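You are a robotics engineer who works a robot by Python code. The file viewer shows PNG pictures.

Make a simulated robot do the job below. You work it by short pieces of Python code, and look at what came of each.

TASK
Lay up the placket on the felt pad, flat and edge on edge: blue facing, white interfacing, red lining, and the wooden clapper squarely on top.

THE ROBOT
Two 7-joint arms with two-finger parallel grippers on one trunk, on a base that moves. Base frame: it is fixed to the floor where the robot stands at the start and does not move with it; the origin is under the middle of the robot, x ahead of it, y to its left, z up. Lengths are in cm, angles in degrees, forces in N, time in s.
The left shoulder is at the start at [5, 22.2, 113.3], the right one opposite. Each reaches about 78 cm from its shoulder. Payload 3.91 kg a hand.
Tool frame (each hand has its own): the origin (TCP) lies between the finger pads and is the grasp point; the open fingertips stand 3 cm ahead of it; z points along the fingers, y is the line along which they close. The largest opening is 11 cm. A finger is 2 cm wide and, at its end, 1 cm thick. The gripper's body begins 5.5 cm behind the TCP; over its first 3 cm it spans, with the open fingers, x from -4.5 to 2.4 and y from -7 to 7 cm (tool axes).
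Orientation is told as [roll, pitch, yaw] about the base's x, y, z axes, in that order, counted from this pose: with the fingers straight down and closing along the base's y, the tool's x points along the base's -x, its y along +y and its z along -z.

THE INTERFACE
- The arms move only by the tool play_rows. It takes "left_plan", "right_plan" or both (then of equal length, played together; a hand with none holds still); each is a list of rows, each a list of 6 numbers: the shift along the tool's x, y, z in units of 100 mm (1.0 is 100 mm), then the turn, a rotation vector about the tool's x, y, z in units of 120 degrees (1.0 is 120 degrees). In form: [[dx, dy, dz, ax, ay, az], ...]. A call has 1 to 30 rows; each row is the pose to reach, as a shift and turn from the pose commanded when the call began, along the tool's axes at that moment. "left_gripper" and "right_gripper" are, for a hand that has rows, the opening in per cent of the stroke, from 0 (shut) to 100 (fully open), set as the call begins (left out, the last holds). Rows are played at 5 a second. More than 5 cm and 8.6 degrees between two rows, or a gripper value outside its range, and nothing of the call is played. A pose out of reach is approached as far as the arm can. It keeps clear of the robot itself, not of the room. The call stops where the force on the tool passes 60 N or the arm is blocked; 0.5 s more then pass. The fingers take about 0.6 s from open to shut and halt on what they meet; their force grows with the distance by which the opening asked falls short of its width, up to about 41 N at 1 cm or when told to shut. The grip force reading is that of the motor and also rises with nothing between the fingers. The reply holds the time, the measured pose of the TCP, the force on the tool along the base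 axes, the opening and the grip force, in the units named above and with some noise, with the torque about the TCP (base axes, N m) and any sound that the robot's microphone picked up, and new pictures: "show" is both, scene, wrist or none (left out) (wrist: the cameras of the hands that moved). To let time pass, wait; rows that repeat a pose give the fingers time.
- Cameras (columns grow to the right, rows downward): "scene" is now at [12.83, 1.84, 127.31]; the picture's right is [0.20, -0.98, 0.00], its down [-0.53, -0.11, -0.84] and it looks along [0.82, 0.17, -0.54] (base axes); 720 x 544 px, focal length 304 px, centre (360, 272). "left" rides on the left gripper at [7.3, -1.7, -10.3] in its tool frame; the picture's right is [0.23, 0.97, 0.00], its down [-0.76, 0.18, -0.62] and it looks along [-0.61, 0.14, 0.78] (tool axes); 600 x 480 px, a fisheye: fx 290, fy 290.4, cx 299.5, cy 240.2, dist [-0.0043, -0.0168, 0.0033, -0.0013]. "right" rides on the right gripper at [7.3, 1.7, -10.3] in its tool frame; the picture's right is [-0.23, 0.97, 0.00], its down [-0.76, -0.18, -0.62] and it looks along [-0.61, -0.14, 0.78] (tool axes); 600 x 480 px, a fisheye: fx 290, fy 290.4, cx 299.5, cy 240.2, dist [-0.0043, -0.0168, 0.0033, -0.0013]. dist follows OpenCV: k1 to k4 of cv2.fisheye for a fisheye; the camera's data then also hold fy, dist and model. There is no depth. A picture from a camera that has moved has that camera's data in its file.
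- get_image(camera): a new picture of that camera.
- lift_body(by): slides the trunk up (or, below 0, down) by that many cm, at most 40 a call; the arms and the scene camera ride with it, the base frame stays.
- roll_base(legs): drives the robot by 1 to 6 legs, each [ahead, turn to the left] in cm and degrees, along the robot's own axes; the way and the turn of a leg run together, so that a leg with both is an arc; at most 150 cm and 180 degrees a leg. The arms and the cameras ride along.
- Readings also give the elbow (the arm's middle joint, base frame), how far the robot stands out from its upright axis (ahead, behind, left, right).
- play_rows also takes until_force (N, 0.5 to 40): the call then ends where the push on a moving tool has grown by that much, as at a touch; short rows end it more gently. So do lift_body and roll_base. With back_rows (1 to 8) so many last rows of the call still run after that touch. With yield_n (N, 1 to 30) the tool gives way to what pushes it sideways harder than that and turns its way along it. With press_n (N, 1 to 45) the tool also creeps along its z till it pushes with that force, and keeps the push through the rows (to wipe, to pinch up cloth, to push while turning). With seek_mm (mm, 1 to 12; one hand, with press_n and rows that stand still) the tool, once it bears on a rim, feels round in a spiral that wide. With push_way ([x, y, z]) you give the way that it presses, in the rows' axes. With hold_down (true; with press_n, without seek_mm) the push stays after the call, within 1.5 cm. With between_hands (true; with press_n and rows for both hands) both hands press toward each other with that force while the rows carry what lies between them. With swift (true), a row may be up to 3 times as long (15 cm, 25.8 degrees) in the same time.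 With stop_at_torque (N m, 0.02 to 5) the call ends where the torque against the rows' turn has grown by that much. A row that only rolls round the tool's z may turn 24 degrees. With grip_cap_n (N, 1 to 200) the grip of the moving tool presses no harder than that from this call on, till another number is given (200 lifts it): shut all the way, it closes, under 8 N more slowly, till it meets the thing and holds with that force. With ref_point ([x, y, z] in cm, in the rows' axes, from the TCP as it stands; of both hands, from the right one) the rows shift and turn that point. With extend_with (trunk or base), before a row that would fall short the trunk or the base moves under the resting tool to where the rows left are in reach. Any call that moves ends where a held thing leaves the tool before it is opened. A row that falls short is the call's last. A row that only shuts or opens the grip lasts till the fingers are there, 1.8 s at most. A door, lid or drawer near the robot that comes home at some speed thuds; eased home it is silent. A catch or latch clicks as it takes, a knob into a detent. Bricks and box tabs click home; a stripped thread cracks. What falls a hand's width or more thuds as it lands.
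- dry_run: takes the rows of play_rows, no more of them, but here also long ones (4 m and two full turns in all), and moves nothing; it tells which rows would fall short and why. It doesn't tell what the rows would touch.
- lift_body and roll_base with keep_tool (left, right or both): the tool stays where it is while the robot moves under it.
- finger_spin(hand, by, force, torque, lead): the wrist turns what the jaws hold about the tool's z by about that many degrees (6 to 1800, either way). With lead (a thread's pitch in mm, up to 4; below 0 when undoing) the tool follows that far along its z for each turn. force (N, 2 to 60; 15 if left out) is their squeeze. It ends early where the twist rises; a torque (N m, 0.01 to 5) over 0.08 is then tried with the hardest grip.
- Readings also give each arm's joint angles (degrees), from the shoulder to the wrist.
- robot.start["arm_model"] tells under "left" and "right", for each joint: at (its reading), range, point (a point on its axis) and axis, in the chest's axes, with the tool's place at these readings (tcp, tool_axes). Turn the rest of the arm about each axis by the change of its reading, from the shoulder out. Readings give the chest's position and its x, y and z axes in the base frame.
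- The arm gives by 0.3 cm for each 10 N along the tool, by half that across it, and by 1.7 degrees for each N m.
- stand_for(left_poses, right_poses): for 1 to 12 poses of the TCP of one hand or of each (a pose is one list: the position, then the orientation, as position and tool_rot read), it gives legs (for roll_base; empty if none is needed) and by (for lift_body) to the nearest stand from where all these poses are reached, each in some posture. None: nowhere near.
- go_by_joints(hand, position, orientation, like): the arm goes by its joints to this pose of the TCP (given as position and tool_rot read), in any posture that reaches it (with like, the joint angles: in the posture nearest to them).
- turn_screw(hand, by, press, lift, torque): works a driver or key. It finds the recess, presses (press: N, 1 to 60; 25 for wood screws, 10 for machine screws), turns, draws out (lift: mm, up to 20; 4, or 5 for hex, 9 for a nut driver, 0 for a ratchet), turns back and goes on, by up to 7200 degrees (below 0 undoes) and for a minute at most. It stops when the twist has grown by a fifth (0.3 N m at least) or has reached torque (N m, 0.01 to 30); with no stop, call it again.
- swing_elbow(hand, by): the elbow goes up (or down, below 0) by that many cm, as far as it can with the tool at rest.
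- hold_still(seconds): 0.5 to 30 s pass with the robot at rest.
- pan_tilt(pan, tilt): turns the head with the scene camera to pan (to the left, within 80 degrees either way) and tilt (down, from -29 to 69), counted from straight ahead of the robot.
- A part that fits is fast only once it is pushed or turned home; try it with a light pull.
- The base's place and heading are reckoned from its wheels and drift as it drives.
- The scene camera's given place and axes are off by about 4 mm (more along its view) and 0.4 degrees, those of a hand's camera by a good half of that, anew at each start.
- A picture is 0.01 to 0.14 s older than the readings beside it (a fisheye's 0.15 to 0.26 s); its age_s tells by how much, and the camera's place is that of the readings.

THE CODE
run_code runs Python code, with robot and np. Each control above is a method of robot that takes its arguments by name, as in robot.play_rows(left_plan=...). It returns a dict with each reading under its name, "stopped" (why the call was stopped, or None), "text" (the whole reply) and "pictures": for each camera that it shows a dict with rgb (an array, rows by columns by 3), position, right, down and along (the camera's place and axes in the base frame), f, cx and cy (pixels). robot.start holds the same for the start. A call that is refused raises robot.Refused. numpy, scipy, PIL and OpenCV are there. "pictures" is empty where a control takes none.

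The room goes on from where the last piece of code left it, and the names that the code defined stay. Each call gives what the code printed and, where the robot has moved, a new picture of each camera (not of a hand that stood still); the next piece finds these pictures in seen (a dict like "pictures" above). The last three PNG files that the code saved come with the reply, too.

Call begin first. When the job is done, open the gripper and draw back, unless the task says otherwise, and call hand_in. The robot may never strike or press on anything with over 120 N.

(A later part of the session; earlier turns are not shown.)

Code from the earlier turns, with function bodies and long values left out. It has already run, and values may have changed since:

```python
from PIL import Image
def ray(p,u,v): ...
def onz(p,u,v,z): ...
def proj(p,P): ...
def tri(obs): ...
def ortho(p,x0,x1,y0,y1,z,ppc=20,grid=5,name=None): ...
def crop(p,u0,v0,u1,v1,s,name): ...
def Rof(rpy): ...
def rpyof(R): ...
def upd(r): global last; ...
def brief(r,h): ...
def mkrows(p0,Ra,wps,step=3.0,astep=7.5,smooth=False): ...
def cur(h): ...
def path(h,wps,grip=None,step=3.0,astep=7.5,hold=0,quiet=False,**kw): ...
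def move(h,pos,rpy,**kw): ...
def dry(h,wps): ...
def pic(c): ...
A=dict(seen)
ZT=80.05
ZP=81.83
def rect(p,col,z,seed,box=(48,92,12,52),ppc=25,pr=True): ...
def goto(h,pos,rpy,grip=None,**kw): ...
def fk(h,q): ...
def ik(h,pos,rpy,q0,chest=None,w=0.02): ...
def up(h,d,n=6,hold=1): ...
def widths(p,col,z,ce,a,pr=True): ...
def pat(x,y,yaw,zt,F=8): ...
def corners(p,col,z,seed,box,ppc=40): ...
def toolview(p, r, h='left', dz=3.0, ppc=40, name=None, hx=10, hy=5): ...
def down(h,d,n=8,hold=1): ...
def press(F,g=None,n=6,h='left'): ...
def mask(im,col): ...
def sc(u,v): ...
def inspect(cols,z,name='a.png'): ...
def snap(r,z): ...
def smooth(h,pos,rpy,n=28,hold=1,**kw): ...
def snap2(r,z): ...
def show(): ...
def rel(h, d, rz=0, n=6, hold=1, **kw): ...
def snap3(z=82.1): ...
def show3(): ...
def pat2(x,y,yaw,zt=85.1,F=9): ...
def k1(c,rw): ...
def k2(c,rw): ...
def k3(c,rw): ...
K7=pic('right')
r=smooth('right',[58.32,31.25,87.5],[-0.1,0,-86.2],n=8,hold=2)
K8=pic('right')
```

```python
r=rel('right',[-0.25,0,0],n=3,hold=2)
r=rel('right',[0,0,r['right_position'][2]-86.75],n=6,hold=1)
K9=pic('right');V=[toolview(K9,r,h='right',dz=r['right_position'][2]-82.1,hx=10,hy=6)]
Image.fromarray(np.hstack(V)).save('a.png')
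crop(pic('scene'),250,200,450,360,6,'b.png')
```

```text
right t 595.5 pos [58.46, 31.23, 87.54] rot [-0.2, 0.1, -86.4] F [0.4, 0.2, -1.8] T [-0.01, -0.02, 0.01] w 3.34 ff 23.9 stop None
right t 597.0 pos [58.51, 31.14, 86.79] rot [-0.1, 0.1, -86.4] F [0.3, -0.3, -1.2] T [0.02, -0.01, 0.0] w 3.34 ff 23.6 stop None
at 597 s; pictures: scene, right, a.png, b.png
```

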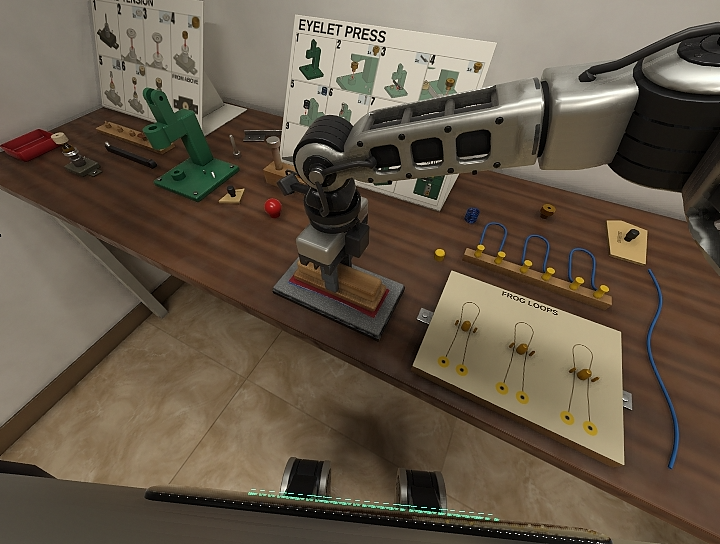

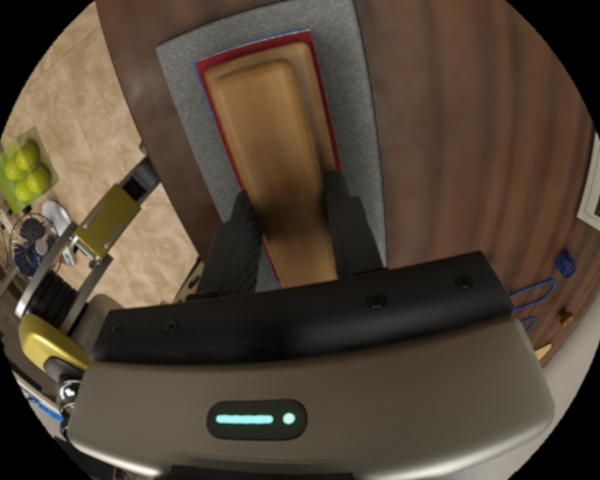

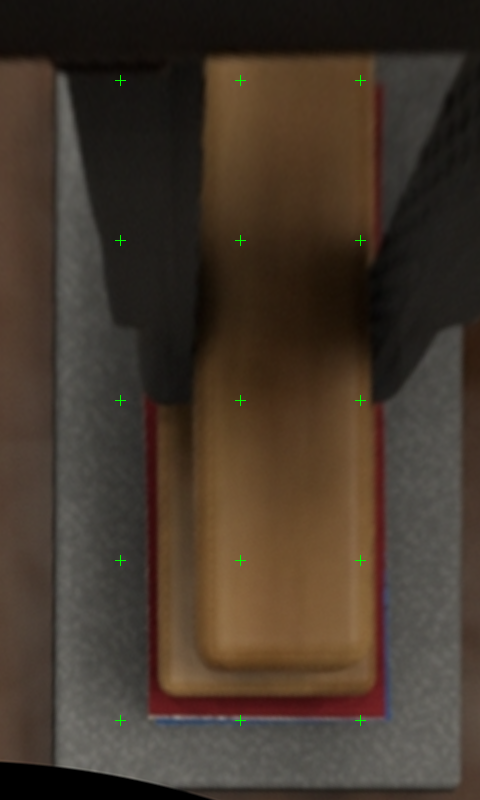

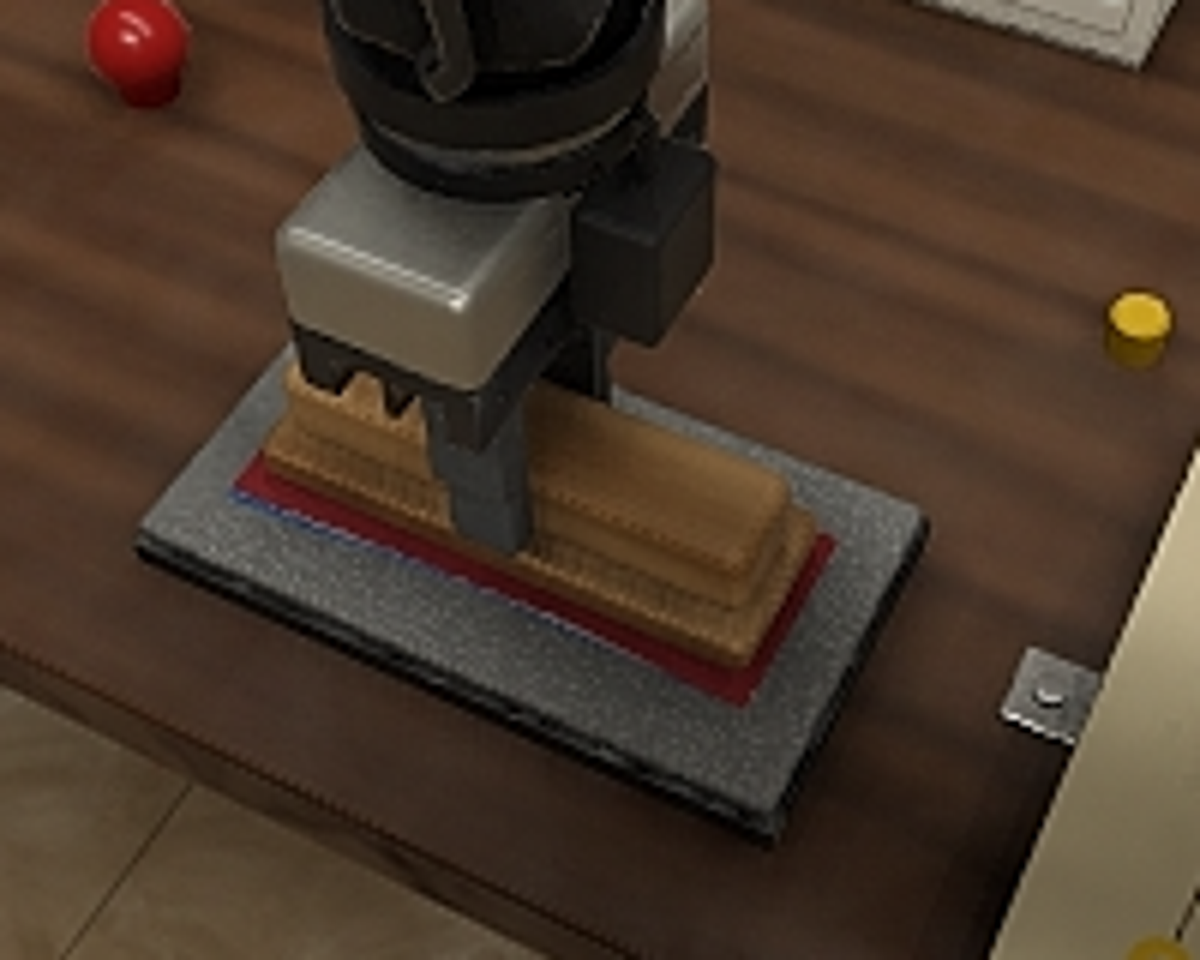

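```python
r=rel('right',[0,0,-0.8],n=4,hold=0)
r=rel('right',[0,-0.2,0],n=3,hold=1)
r=rel('right',[0,0,r['right_position'][2]-86.7],n=6,hold=1)
K9=pic('right');V=[toolview(K9,r,h='right',dz=r['right_position'][2]-82.1,hx=10,hy=6)]
Image.fromarray(np.hstack(V)).save('a.png')
```

```text
right t 598.1 pos [58.43, 31.1, 87.52] rot [-0.2, 0.0, -86.4] F [0.0, -0.1, -1.4] T [0.04, -0.02, 0.01] w 3.34 ff 23.4 stop None
right t 598.9 pos [58.26, 31.09, 87.44] rot [-0.1, 0.1, -86.4] F [0.7, -0.9, -1.4] T [0.01, 0.04, 0.03] w 3.34 ff 23.4 stop None
right t 600.4 pos [58.18, 31.2, 86.98] rot [-0.1, 0.1, -86.4] F [0.7, 0.2, -0.8] T [0.01, -0.02, -0.02] w 3.34 ff 24.2 stop None
at 600 s; pictures: scene, a.png
```

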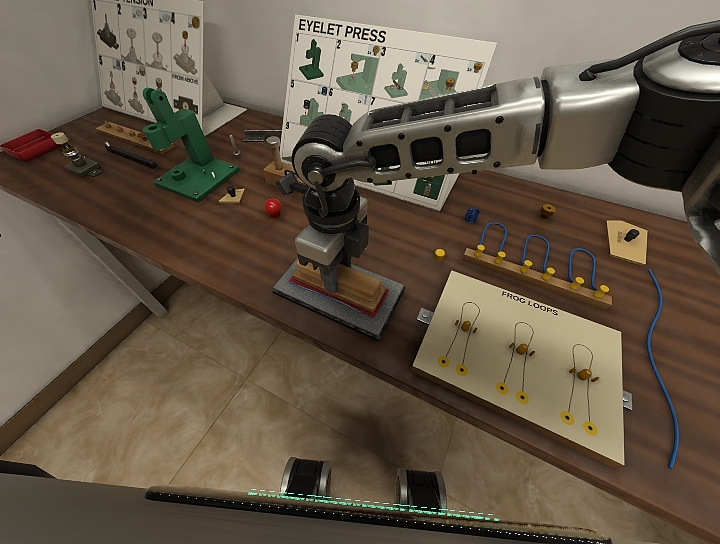

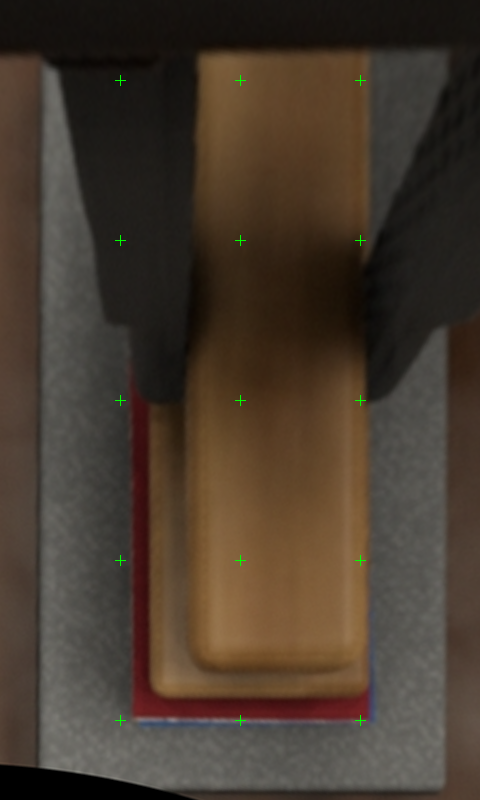

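```python
r=press(4,n=8,h='right')
r=press(12,n=10,h='right')
V=[toolview(pic('right'),r,h='right',dz=r['right_position'][2]-82.1,hx=10,hy=6)]
r=press(2,n=10,h='right')
r=upd(robot.play_rows(right_plan=[[0]*6]*5,right_gripper=55));brief(r,'right')
V.append(toolview(pic('right'),r,h='right',dz=r['right_position'][2]-82.1,hx=10,hy=6))
r=up('right',7,n=8,hold=1)
r=upd(robot.play_rows(right_plan=[[0]*6]*5,right_gripper=100));brief(r,'right')
V.append(toolview(pic('right'),r,h='right',dz=r['right_position'][2]-82.1,hx=10,hy=6))
Image.fromarray(np.hstack(V)).save('a.png')
crop(pic('scene'),250,200,450,360,6,'b.png')
```

```text
right t 602.2 pos [58.3, 30.93, 86.55] rot [-0.1, 0.0, -86.4] F [-0.1, -0.8, 3.0] T [0.0, 0.0, -0.01] w 3.34 ff 23.7 stop None
right t 604.4 pos [58.27, 31.17, 86.55] rot [-0.1, 0.1, -86.4] F [-0.3, 0.0, 10.2] T [-0.1, -0.02, 0.0] w 3.34 ff 24.2 stop None
right t 606.7 pos [58.3, 31.15, 86.57] rot [-0.1, 0.1, -86.4] F [-0.3, 0.4, 1.4] T [-0.05, 0.0, 0.01] w 3.34 ff 24.1 stop None
right t 608.0 pos [58.31, 31.21, 86.42] rot [-0.1, 0.1, -86.4] F [0.4, 0.0, 0.0] T [-0.01, 0.0, 0.0] w 6.05 ff 0.1 stop None
right t 610.0 pos [58.16, 31.18, 93.48] rot [-0.1, 0.1, -86.4] F [0.6, -0.4, 0.8] T [0.01, 0.02, -0.04] w 6.05 ff 0.0 stop None
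right t 611.6 pos [58.2, 31.13, 93.3] rot [-0.1, 0.1, -86.4] F [-0.1, -0.5, -0.1] T [0.01, -0.01, 0.0] w 11.0 ff 0.0 stop None
at 612 s; pictures: scene, right, a.png, b.png
```

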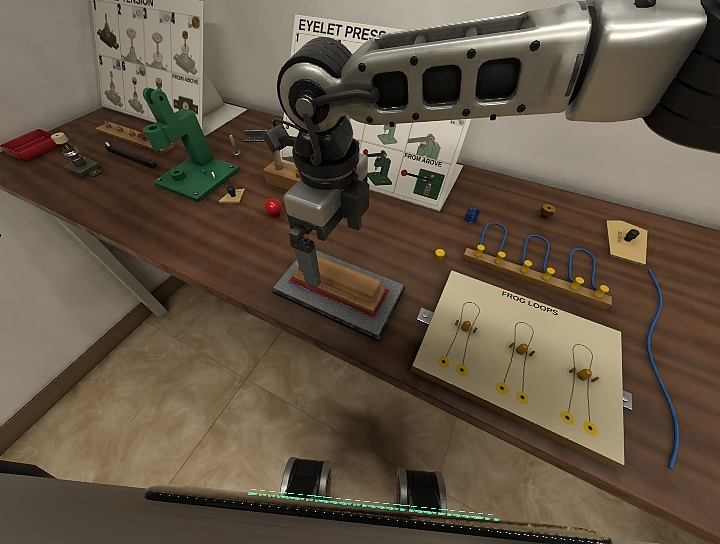

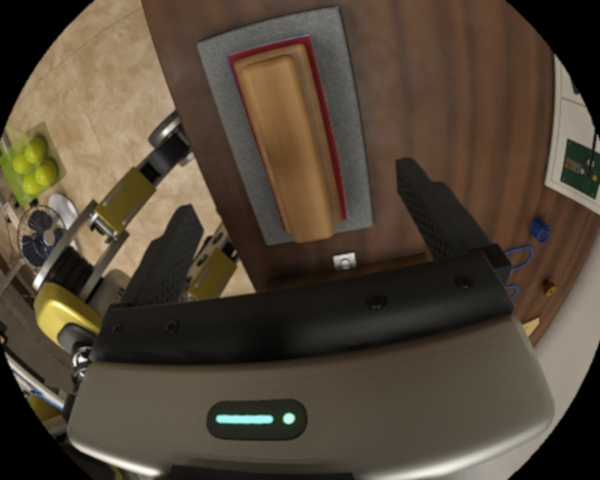

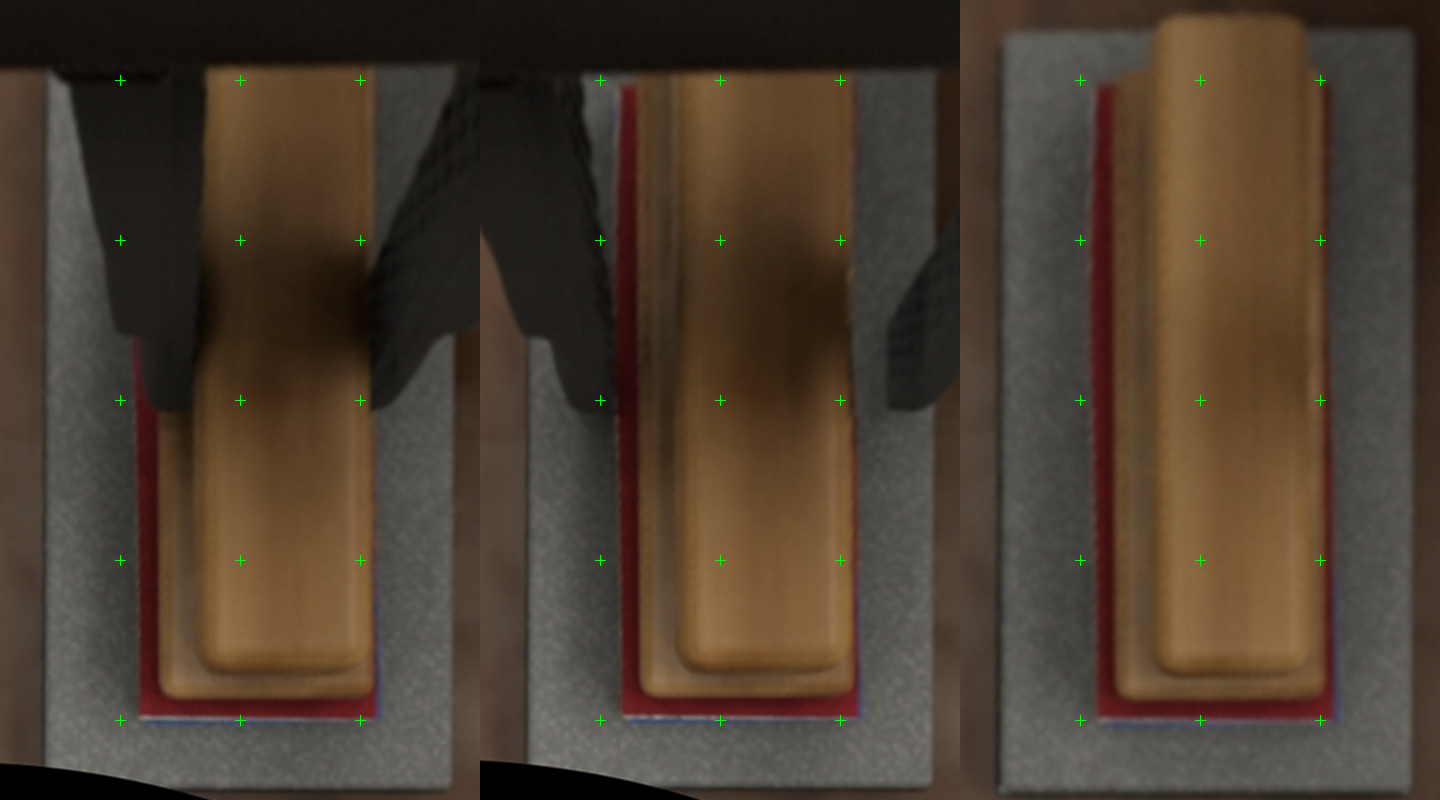

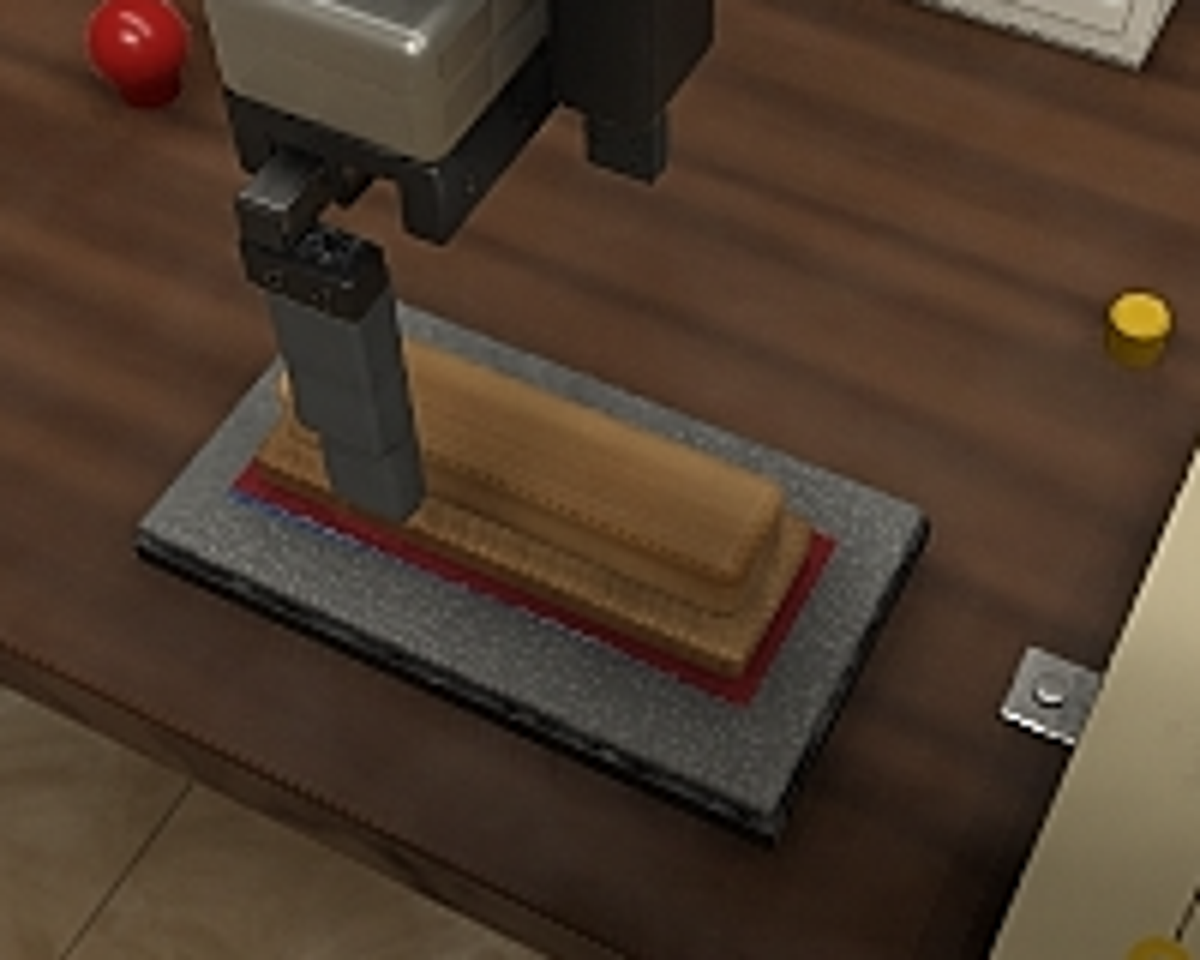

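```python
r=smooth('right',[57,23.8,97],[0,0,-86],n=8,hold=3)
p=pic('right');ortho(p,51,66,20,43,ZP+.3,50,0,'a.png')
r=smooth('right',[58,8,108],[0,0,-40],n=16,hold=1)
r=upd(robot.hold_still(seconds=3))
r=upd(robot.pan_tilt(pan=-10,tilt=45))
sp=r['pictures']['scene']
Image.fromarray(np.vstack([ortho(A['scene'],48,98,-35,75,ZT,10,0),ortho(sp,48,98,-35,75,ZT,10,0)])).save('b.png')
c=proj(sp,[58.3,31.5,83]).astype(int);crop(sp,c[0]-90,c[1]-60,c[0]+90,c[1]+60,7,'c.png')
```

```text
right t 613.9 pos [56.99, 23.77, 97.16] rot [-0.2, 0.2, -85.9] F [-1.1, 0.0, 0.0] T [0.0, -0.04, 0.0] w 11.0 ff 0.1 stop None
right t 617.4 pos [58.12, 7.96, 108.06] rot [0.2, 0.2, -40.0] F [-0.2, 1.3, 0.0] T [0.01, -0.01, -0.04] w 11.0 ff 0.1 stop None
at 622 s; pictures: scene, right, a.png, b.png, c.png
```

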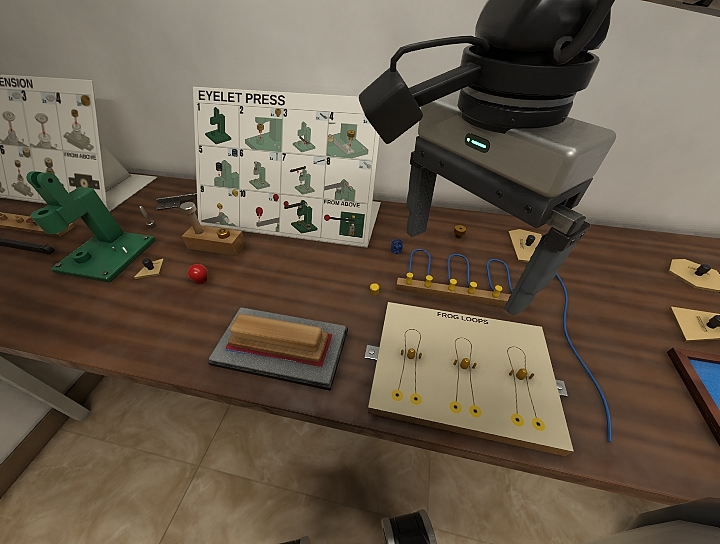

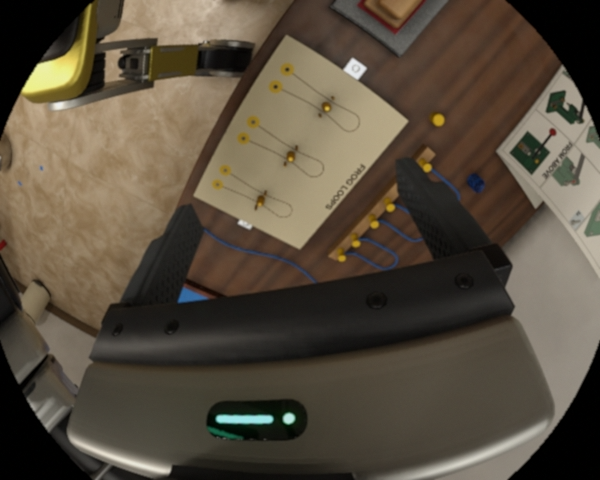

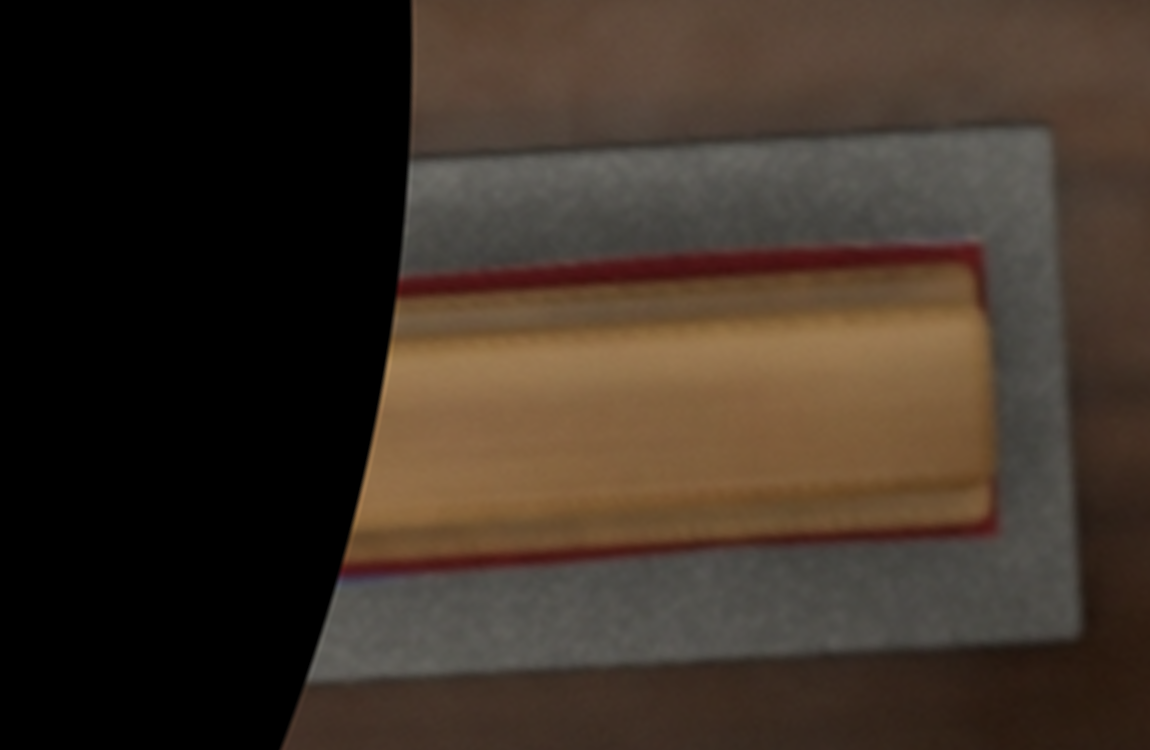

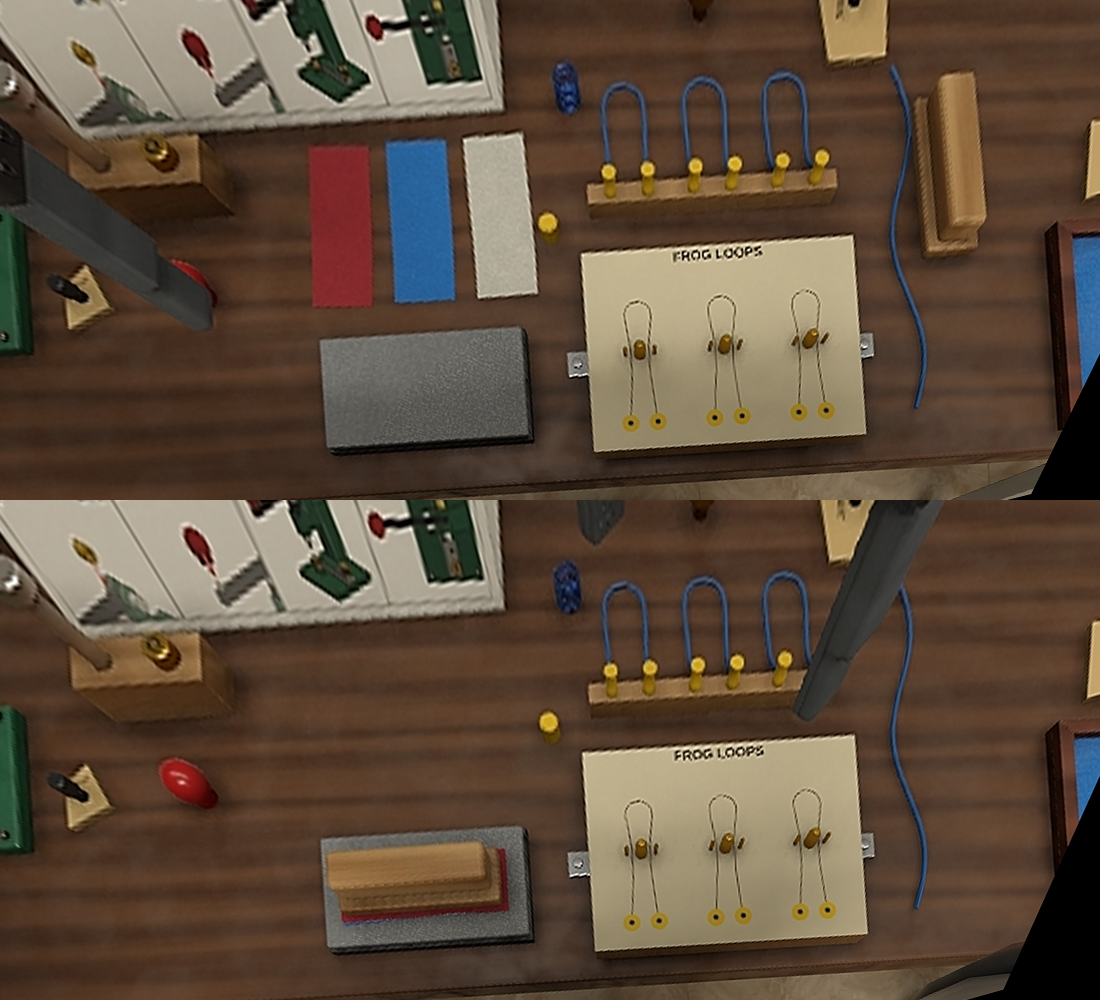

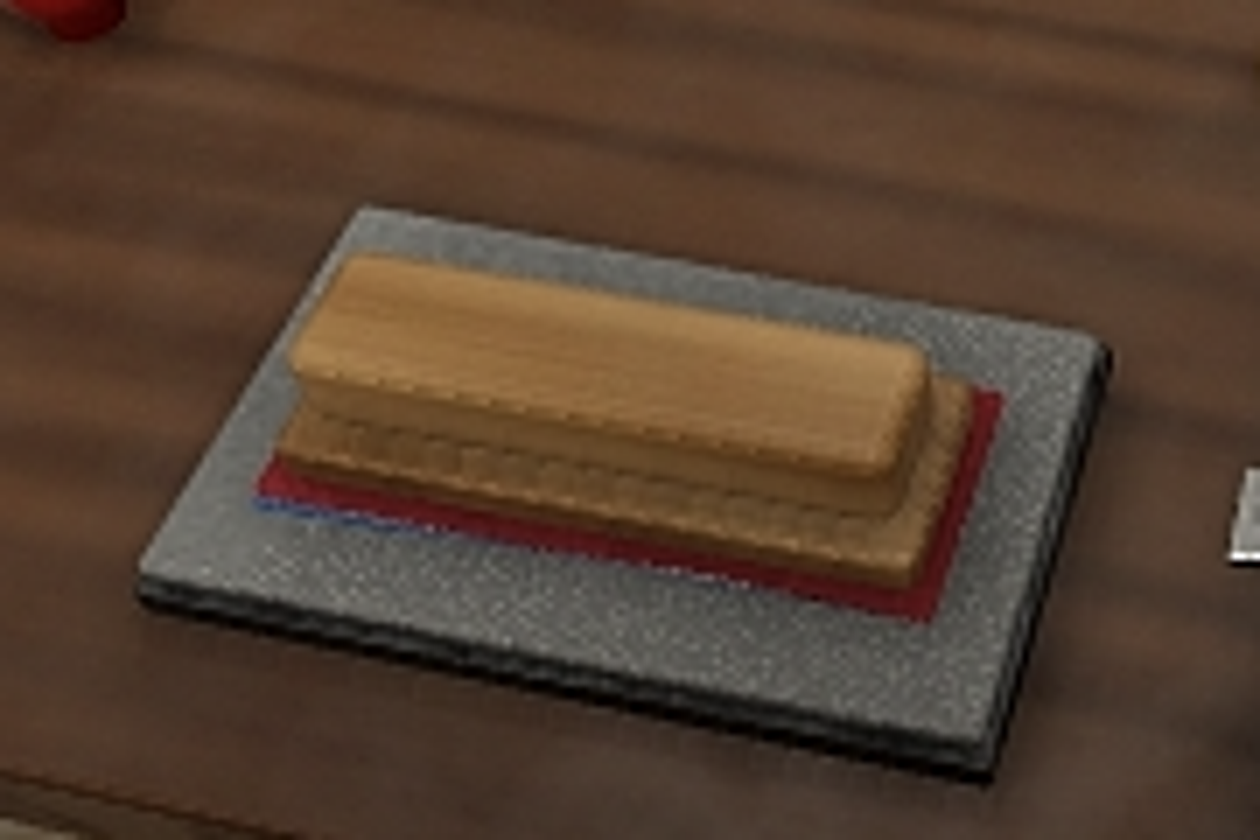

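Request:
hand_in()

```text
Handed in.
```

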